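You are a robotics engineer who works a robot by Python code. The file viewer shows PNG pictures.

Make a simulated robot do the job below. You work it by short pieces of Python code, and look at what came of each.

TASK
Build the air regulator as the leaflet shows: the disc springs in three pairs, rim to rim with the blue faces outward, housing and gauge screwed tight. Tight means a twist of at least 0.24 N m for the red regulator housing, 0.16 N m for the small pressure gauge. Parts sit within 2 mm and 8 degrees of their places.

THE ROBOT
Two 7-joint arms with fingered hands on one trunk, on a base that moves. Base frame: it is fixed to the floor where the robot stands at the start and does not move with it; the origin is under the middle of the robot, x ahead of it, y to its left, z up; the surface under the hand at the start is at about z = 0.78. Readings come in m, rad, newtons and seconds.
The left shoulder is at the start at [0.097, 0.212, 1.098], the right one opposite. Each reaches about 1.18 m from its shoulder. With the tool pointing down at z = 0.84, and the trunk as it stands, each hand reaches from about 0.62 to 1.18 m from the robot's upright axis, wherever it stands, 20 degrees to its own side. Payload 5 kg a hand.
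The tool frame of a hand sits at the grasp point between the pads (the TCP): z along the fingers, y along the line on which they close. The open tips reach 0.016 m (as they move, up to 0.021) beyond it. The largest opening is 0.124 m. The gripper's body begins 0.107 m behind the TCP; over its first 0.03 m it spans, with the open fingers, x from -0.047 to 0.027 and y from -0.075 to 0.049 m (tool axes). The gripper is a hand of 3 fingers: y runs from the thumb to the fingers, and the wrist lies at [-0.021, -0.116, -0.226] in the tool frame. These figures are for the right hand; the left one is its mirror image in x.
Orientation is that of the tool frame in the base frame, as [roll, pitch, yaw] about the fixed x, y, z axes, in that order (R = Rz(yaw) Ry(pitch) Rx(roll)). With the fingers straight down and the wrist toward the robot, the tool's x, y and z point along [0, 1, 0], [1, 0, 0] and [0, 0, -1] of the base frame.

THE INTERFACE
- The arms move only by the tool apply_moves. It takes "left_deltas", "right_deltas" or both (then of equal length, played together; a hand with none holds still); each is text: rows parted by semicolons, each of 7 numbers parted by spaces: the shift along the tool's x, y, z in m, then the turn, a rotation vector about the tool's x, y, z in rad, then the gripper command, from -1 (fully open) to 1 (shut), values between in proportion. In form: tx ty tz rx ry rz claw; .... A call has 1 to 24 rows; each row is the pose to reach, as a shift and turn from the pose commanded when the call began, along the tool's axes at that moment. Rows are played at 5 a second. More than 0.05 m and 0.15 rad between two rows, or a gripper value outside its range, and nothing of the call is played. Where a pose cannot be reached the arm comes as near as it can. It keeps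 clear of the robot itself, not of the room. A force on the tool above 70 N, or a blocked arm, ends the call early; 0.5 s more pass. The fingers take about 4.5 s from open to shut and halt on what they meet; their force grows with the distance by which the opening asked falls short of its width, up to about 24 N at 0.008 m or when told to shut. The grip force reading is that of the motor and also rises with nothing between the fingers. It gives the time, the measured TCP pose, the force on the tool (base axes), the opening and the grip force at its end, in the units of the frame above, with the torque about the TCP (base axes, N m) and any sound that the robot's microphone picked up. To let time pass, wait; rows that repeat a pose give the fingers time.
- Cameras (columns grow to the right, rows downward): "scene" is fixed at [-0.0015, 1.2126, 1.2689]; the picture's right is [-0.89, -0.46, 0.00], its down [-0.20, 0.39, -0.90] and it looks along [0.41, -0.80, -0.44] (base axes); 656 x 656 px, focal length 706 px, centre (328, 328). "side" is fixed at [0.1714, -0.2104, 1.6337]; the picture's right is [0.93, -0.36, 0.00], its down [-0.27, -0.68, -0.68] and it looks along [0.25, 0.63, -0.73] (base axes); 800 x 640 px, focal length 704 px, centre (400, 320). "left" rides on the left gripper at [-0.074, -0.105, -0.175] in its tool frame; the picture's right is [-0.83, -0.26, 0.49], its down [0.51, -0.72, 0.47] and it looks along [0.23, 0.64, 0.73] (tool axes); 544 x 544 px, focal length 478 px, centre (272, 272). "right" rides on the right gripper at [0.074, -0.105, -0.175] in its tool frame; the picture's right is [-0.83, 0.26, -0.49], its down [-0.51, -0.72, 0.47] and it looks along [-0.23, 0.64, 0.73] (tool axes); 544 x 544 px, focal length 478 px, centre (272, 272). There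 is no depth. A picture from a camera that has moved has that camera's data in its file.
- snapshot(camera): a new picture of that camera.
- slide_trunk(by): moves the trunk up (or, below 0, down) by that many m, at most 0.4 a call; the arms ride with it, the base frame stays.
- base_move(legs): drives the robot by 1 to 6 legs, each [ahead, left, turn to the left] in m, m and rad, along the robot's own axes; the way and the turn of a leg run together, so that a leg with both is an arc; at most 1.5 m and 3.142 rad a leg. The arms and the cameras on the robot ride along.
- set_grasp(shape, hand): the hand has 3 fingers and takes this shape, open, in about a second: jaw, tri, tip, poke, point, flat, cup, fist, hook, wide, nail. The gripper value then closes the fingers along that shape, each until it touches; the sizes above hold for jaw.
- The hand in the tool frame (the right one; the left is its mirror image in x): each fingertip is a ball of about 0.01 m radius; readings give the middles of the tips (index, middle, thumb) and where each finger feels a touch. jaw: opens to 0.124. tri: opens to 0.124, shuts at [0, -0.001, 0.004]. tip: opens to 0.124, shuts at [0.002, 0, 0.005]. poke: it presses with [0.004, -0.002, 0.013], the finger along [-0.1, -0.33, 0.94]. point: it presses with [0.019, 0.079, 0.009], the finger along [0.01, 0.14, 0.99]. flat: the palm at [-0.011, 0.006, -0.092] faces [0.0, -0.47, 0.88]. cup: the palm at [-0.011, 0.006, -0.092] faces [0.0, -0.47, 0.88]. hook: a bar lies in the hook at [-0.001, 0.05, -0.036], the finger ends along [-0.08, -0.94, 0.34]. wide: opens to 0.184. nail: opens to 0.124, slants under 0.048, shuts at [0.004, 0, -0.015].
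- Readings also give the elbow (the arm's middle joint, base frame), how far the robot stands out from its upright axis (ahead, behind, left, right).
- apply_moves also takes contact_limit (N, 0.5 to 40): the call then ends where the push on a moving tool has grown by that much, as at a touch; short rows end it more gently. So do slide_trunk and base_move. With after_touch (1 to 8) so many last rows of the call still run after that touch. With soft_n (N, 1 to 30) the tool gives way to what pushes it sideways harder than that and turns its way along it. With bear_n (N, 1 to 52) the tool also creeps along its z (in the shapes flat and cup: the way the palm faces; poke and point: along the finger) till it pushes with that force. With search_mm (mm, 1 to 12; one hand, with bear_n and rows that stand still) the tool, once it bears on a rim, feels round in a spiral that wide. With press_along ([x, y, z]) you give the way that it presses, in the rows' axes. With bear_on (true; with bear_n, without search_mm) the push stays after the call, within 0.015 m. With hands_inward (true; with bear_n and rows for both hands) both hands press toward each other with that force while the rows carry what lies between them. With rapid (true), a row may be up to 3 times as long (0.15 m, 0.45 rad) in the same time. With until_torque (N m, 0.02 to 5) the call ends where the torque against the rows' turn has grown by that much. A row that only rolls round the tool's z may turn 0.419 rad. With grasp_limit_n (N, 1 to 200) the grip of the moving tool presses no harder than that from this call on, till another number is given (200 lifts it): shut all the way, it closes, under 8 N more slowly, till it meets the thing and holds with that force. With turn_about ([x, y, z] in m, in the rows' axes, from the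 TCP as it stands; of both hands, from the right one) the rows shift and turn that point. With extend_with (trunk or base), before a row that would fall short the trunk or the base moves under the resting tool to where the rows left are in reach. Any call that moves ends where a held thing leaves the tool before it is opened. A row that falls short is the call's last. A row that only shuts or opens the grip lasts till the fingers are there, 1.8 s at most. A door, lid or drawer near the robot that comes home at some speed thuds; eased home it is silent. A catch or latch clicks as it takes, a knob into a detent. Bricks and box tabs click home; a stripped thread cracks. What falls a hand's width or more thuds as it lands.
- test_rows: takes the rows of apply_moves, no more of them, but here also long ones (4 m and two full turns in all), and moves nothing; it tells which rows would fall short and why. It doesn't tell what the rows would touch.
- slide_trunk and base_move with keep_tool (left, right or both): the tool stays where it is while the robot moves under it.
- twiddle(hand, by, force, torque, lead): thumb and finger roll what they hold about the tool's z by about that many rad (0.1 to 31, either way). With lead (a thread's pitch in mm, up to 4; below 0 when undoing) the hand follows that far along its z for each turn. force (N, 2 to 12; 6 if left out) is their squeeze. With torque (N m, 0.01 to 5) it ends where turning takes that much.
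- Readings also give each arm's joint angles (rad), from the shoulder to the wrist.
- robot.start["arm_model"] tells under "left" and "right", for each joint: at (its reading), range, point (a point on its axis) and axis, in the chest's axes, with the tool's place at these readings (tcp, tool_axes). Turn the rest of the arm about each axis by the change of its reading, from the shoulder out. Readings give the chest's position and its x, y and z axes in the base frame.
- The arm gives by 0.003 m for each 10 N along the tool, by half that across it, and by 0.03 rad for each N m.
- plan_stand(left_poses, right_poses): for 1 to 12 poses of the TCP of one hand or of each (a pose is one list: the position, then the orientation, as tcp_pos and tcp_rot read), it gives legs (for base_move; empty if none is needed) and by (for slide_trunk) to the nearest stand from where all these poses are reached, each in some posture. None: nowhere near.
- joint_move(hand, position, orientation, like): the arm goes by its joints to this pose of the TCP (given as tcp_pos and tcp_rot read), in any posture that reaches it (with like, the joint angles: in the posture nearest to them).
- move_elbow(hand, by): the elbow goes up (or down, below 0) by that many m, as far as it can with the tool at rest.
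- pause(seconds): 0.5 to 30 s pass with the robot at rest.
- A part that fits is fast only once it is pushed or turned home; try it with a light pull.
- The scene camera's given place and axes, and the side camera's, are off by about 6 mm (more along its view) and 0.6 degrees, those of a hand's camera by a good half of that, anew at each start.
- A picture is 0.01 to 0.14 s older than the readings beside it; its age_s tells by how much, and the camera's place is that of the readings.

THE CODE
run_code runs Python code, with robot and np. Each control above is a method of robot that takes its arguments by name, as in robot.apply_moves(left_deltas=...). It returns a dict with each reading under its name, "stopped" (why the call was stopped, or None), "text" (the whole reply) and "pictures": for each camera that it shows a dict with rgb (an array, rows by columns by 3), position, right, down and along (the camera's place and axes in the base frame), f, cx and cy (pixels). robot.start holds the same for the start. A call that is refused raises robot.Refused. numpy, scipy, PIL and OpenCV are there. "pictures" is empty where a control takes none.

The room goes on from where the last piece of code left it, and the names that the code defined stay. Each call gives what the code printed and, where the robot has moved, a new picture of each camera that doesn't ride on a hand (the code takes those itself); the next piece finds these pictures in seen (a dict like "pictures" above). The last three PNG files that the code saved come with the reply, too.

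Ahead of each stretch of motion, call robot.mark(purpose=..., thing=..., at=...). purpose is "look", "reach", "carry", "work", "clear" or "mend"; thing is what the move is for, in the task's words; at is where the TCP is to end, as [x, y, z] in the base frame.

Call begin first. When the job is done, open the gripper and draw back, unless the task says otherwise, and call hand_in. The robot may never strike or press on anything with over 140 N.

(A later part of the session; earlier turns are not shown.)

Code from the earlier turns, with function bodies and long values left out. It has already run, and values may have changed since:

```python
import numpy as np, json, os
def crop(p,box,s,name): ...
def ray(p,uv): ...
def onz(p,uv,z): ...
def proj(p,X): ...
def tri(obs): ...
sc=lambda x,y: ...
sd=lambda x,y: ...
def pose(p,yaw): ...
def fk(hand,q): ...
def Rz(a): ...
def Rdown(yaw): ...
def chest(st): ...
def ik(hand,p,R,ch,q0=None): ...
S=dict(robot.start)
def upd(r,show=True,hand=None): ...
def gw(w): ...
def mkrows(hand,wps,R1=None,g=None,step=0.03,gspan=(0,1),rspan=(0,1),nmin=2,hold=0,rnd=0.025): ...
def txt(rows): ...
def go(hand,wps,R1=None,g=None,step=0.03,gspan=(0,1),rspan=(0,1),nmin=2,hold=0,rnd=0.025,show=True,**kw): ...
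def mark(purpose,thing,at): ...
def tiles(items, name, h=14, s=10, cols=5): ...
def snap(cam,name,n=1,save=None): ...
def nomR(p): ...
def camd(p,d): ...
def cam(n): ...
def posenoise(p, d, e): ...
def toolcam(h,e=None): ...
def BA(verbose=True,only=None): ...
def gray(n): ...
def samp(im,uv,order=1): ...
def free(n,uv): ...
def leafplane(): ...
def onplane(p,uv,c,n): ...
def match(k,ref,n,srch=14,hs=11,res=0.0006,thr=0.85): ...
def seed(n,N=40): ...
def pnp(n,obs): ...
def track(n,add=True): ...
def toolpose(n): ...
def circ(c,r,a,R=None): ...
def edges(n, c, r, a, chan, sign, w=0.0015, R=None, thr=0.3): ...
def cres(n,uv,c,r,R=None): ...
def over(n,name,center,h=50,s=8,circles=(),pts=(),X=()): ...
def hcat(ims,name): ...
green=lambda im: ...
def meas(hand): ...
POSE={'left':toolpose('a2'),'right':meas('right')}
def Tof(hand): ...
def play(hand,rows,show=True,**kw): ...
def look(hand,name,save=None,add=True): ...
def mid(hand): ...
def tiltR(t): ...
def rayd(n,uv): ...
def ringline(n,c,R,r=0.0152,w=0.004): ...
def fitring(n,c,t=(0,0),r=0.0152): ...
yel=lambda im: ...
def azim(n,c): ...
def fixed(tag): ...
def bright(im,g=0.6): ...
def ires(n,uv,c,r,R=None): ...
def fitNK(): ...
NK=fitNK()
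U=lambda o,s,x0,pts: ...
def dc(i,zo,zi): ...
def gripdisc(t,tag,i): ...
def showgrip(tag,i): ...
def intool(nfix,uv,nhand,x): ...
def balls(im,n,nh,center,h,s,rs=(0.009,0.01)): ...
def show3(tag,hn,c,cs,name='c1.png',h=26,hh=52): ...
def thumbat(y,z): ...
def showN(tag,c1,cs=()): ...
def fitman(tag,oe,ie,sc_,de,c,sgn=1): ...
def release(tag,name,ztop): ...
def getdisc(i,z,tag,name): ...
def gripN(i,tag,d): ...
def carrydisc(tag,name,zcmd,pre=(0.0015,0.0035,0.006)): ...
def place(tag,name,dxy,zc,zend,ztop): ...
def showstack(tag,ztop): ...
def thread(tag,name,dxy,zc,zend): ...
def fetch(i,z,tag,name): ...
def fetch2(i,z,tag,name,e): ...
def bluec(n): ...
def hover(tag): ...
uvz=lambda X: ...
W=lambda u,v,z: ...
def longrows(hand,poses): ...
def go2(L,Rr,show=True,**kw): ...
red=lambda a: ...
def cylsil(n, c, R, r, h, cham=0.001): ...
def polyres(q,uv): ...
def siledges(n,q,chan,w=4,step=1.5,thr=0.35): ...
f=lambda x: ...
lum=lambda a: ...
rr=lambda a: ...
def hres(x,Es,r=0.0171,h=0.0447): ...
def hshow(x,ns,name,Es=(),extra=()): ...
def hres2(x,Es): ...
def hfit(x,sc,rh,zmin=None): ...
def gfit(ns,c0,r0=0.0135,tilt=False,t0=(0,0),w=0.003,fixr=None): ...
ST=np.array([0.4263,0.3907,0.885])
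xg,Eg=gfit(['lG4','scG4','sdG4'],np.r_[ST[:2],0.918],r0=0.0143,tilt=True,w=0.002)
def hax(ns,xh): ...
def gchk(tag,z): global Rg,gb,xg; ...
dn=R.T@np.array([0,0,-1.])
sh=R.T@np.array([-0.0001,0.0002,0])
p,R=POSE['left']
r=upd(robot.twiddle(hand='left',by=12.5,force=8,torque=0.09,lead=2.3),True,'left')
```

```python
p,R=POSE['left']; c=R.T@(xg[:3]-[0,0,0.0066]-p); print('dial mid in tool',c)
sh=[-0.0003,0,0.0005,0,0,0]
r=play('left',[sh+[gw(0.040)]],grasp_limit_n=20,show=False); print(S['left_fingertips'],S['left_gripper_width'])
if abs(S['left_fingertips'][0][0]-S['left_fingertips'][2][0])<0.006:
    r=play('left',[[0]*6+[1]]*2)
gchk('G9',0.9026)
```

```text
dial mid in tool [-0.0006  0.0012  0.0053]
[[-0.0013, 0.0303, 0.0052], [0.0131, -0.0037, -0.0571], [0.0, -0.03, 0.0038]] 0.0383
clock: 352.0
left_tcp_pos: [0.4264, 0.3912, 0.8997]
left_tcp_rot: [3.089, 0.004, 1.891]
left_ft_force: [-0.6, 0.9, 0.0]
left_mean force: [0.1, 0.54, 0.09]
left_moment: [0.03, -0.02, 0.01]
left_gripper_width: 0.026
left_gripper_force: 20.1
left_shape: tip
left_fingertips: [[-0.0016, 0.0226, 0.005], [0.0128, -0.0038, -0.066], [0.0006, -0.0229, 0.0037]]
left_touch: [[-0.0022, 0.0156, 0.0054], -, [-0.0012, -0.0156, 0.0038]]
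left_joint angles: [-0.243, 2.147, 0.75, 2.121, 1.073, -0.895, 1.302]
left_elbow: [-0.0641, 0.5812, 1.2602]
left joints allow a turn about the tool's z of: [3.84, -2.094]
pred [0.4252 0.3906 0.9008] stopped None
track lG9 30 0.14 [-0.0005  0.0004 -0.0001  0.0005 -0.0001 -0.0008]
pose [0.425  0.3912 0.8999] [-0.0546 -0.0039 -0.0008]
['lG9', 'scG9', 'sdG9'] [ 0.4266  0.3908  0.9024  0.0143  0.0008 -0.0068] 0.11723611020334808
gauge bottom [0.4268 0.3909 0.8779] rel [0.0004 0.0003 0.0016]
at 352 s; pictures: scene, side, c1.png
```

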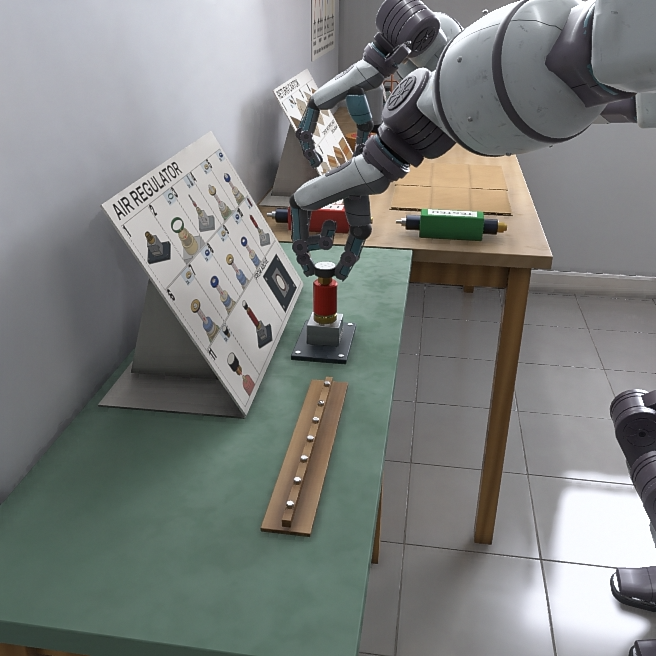

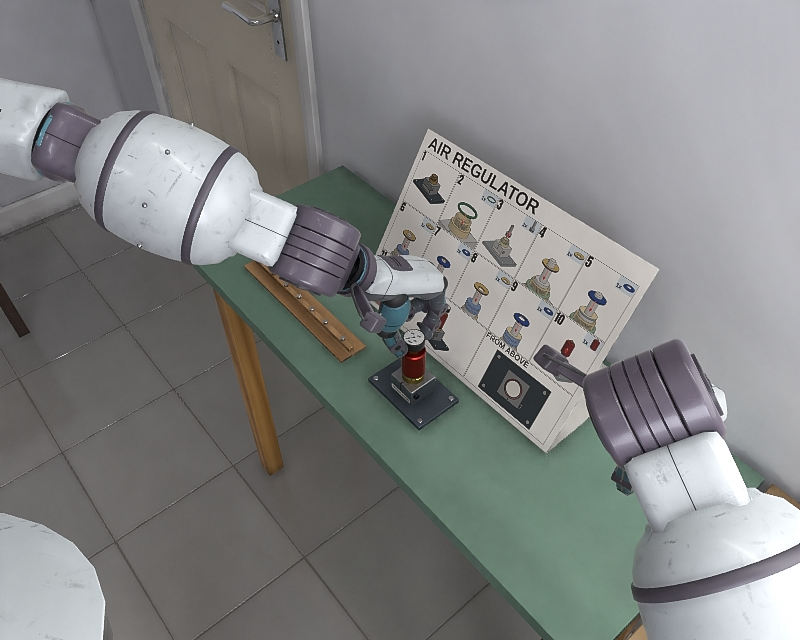

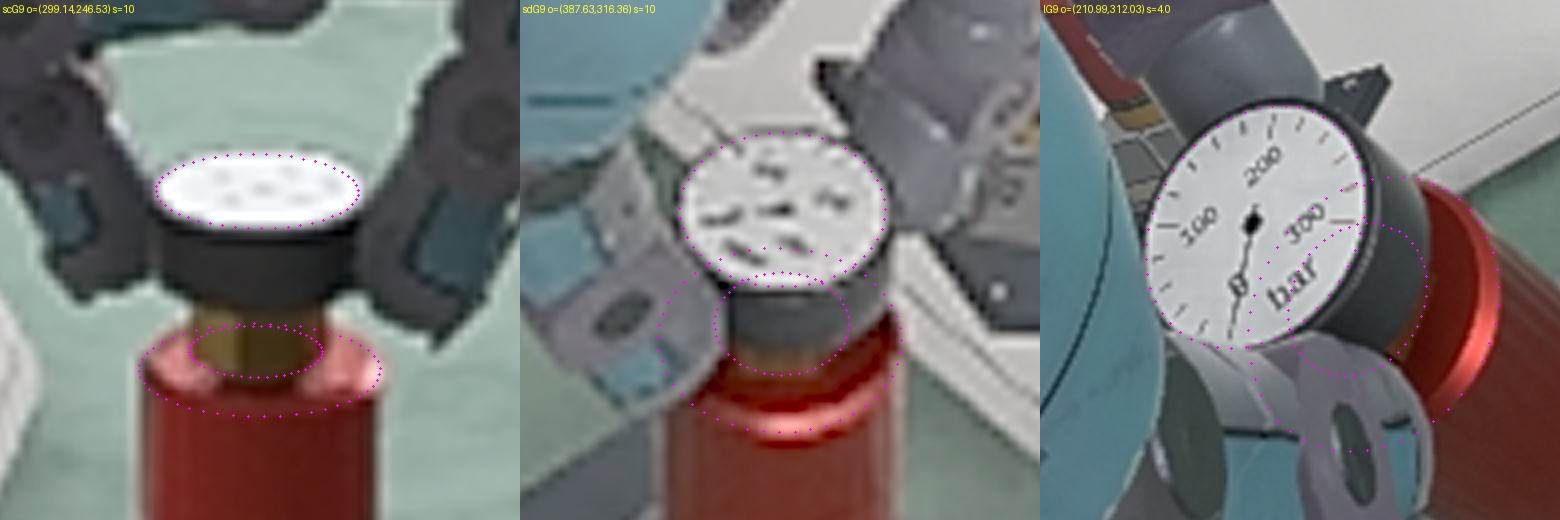

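```python
p,R=POSE['left']; dn=R.T@np.array([0,0,-1.])
rows=[np.r_[dn*a*0.0015/6.28,dn*a,1] for a in 0.025*np.arange(1,25)]
t=robot.test_rows(left_deltas=txt(rows))['text']; print(t)
if t.startswith('every'):
    r=play('left',rows,until_torque=0.22,turn_about=[-0.001,0.0003,0.004])
    for i in range(2):
        q=upd(robot.pause(seconds=0.5),False); print({k:v for k,v in q.items() if k in('clock','left_moment','left_mean force')})
    gchk('G10',0.9024)
```

```text
every row is in reach
left fingertips at the last pose, as now bent (base frame): [[0.447, 0.382, 0.897], [0.423, 0.405, 0.967], [0.404, 0.397, 0.897]]
clock: 356.4
left_tcp_pos: [0.4278, 0.3909, 0.9007]
left_tcp_rot: [3.093, 0.0, 1.61]
left_ft_force: [-0.2, 0.0, 0.2]
left_moment: [0.03, 0.01, 0.19]
left_gripper_width: 0.0264
left_gripper_force: 19.9
left_shape: tip
left_fingertips: [[-0.0016, 0.0226, 0.005], [0.0124, -0.0028, -0.0712], [-0.0022, -0.0249, 0.0032]]
left_touch: [[-0.0016, 0.0145, 0.006], -, [-0.002, -0.0161, 0.0043]]
left_joint angles: [-0.218, 2.112, 0.712, 2.072, 1.237, -0.7, 0.897]
left_elbow: [-0.0797, 0.5887, 1.2581]
left joints allow a turn about the tool's z of: [3.491, -2.269]
stopped in row 13 (left hand): the torque grew by the amount asked; the commanded pose is now the measured one
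pred [0.425  0.3912 0.8998] stopped stopped in row 13 (left hand): the torque grew by the amount asked; the commanded pose is now the measured one
{'clock': 356.9, 'left_mean force': [-1.03, 0.36, 0.08], 'left_moment': [-0.01, 0.02, 0.18]}
{'clock': 357.4, 'left_mean force': [-0.62, -0.11, -0.18], 'left_moment': [0.01, 0.0, 0.25]}
track lG10 26 0.12 [-0.      0.0014 -0.0001 -0.0017  0.0015  0.0014]
pose [0.4257 0.3914 0.8998] [-0.0497 -0.0055  0.2816]
['lG10', 'scG10', 'sdG10'] [ 0.4268  0.3906  0.9024  0.0143 -0.0029 -0.0087] 0.0972551487095896
gauge bottom [0.427  0.3906 0.8779] rel [0.0007 0.     0.0016]
at 357 s; pictures: scene, side, c1.png
```

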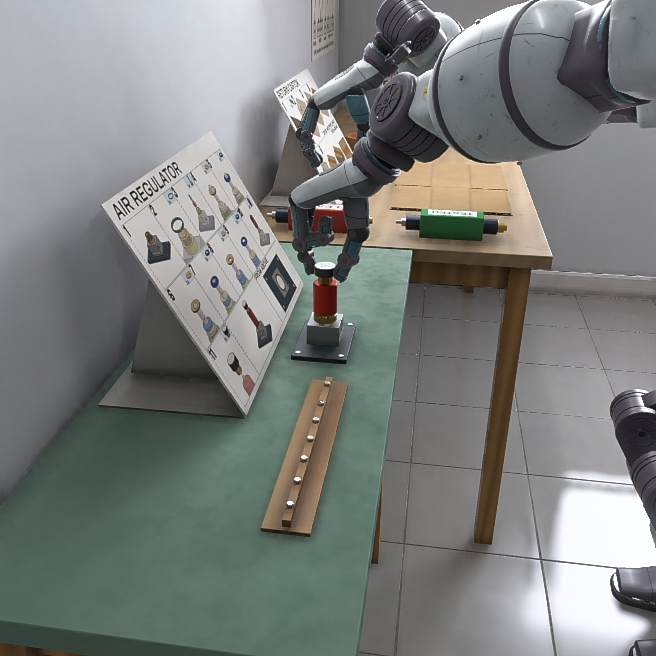

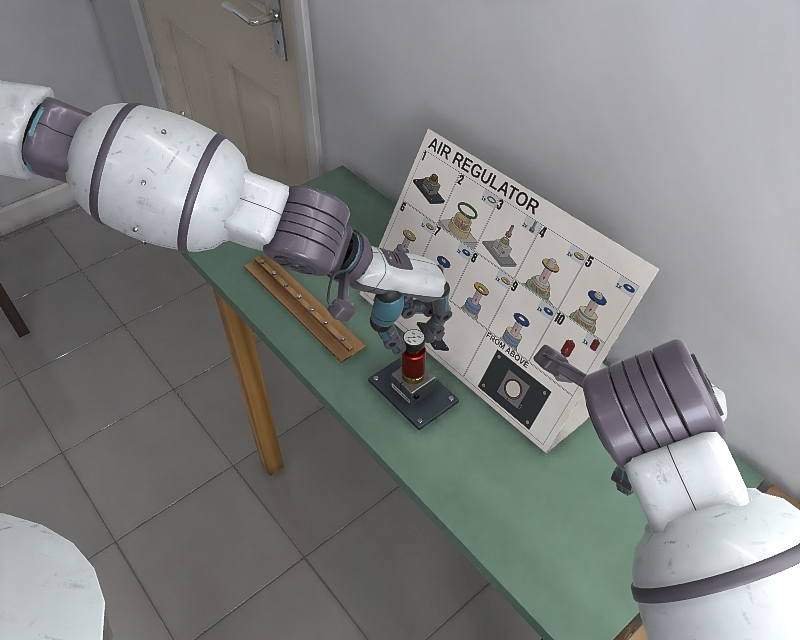

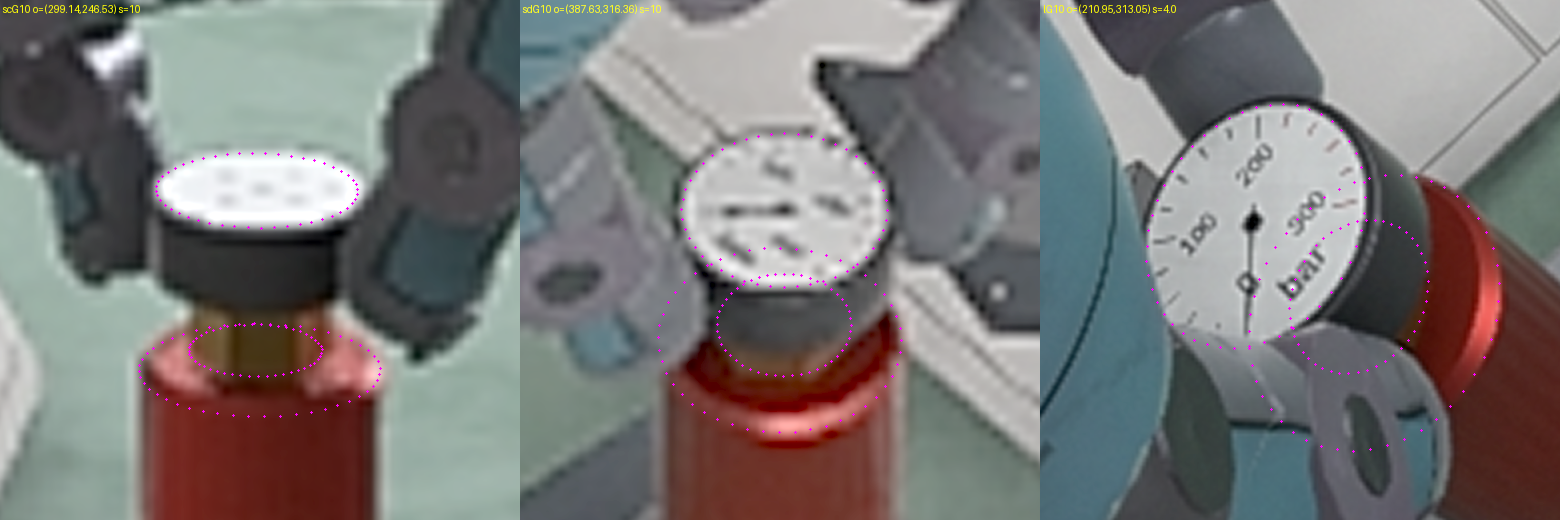

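```python
tgL=W(0.52,0.40,0.99)
mark('clear','small pressure gauge',tgL)
r=play('left',[[0,0,0,0,0,0,gw(0.052)]],show=False); print(S['left_gripper_width'],S['left_gripper_force'],S['left_moment'])
p,R=POSE['left']
if S['left_gripper_width']>0.045:
    r=go('left',[np.r_[p[:2],0.965],tgL],step=0.03)
look('left','lG11',save='l.png'); fixed('G11')
xg,Eg=gfit(['scG11','sdG11'],np.r_[ST[:2],0.9024],r0=0.0143,tilt=True,w=0.002)
hcat([bright(over('scG11',None,np.r_[NK[:2],0.855],50,8),0.8),bright(over('sdG11',None,np.r_[NK[:2],0.855],50,8),0.7)],'c1.png')
```

```text
0.0518 0.1 [-0.01, -0.01, 0.01]
clock: 361.5
left_tcp_pos: [0.3696, 0.5426, 0.9911]
left_tcp_rot: [3.091, 0.001, 1.602]
left_ft_force: [-0.1, 0.4, -0.6]
left_moment: [-0.02, -0.02, -0.02]
left_gripper_width: 0.0519
left_gripper_force: 0.0
left_shape: tip
left_fingertips: [[0.0002, 0.0349, 0.0051], [0.0121, -0.0039, -0.057], [0.0012, -0.0372, 0.003]]
left_joint angles: [0.009, 1.852, 0.691, 1.908, 1.628, -0.874, 0.279]
left_elbow: [-0.1968, 0.606, 1.2073]
left joints allow a turn about the tool's z of: [3.142, -2.967]
pred [0.3677 0.5433 0.99  ] stopped None
track lG11 58 0.07 [-0.0012 -0.0003 -0.0001  0.0004  0.0017 -0.0007]
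pose [0.3691 0.5431 0.9897] [-0.0505 -0.008   0.2894]
['scG11', 'sdG11'] [ 0.4266  0.3904  0.9024  0.0143 -0.0103 -0.0362] 0.13849433181343787
at 362 s; pictures: scene, side, l.png, c1.png
```

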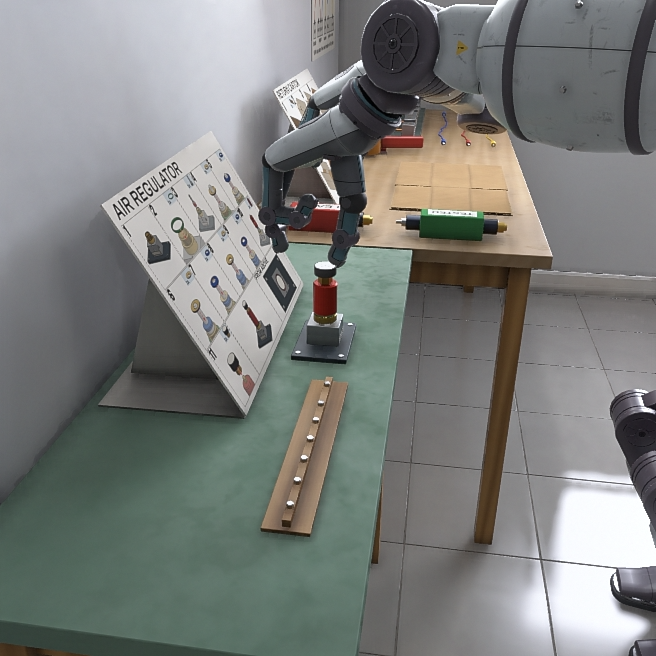

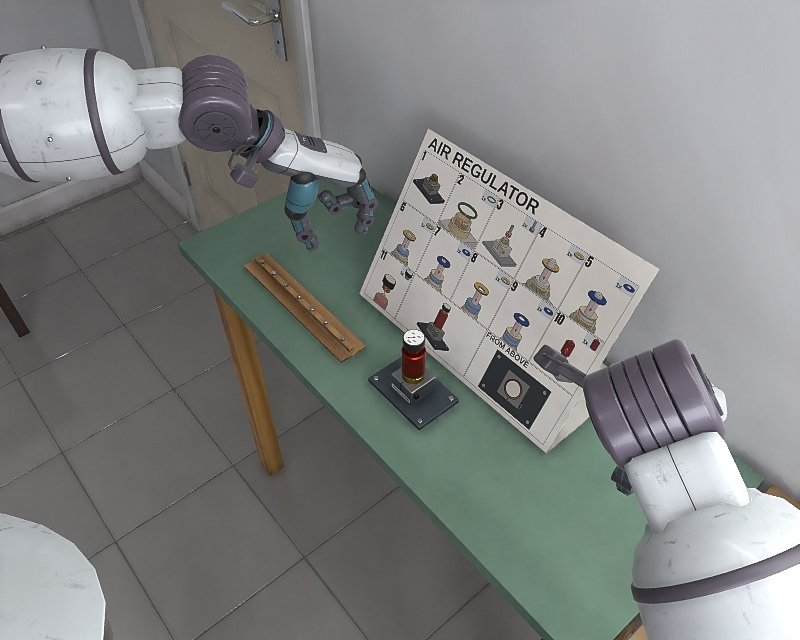

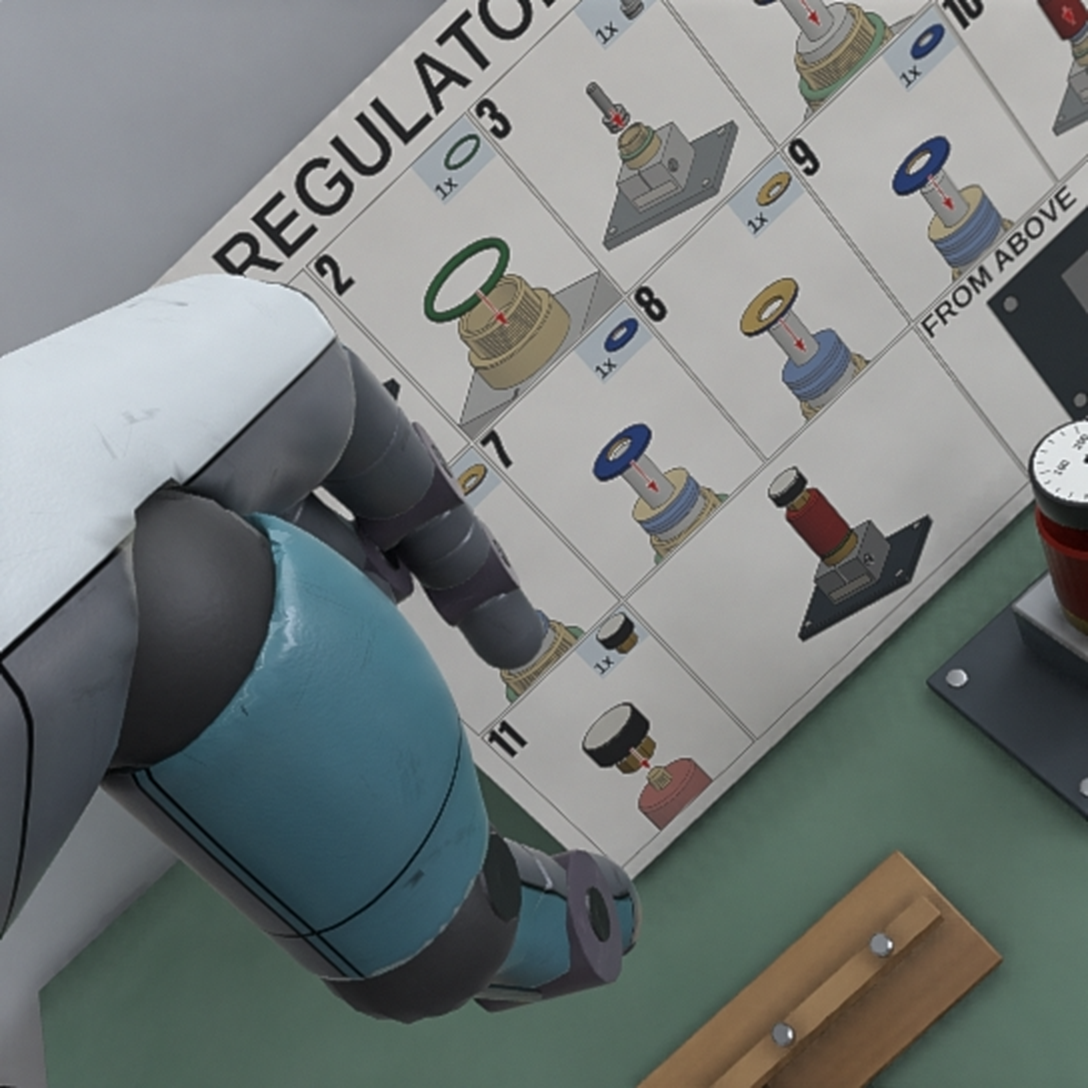

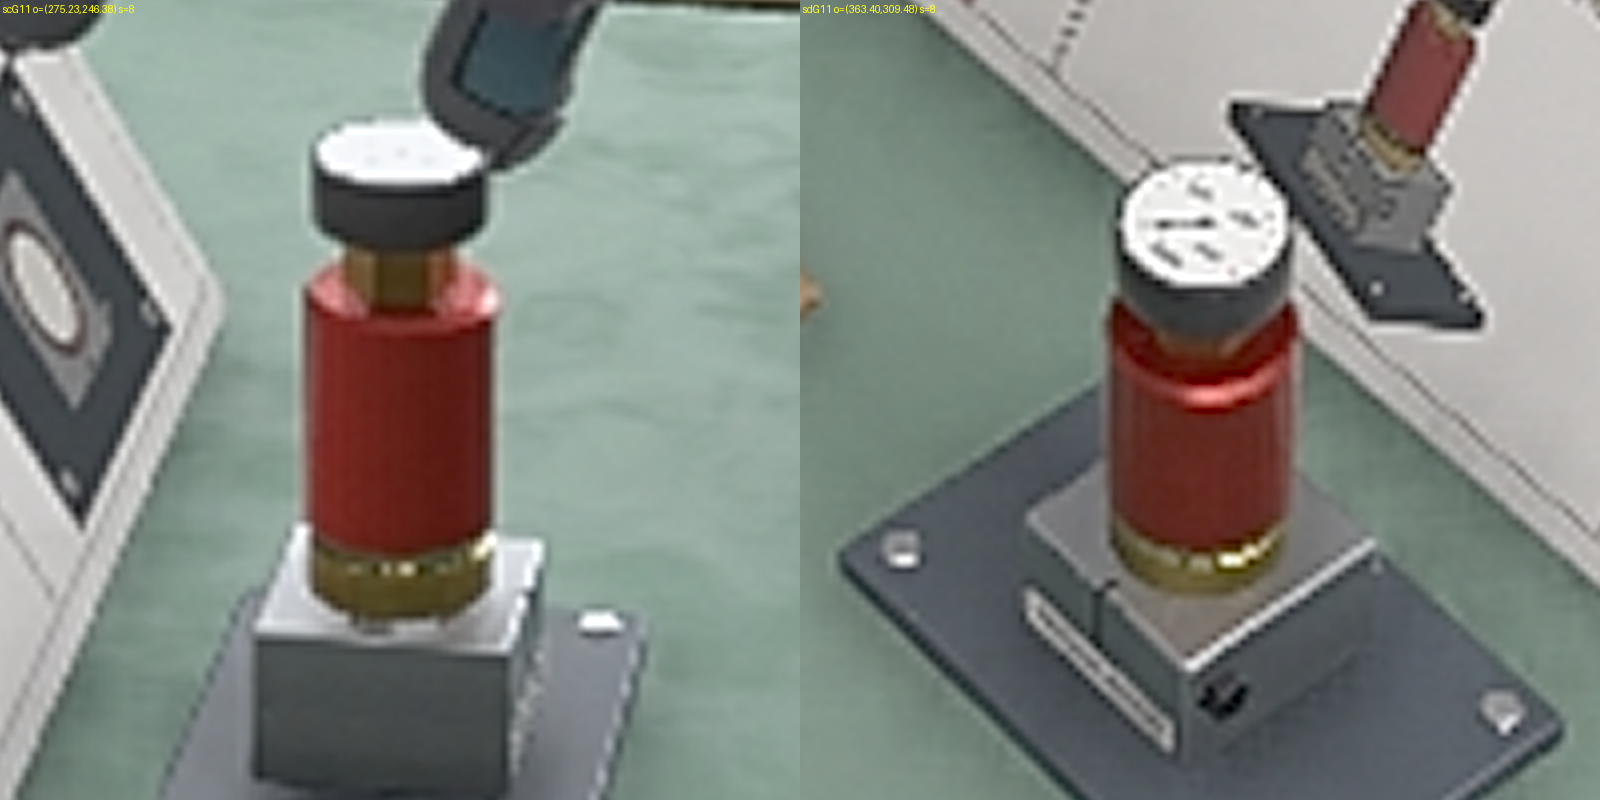

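Request:
hand_in()

```text
Handed in.
```

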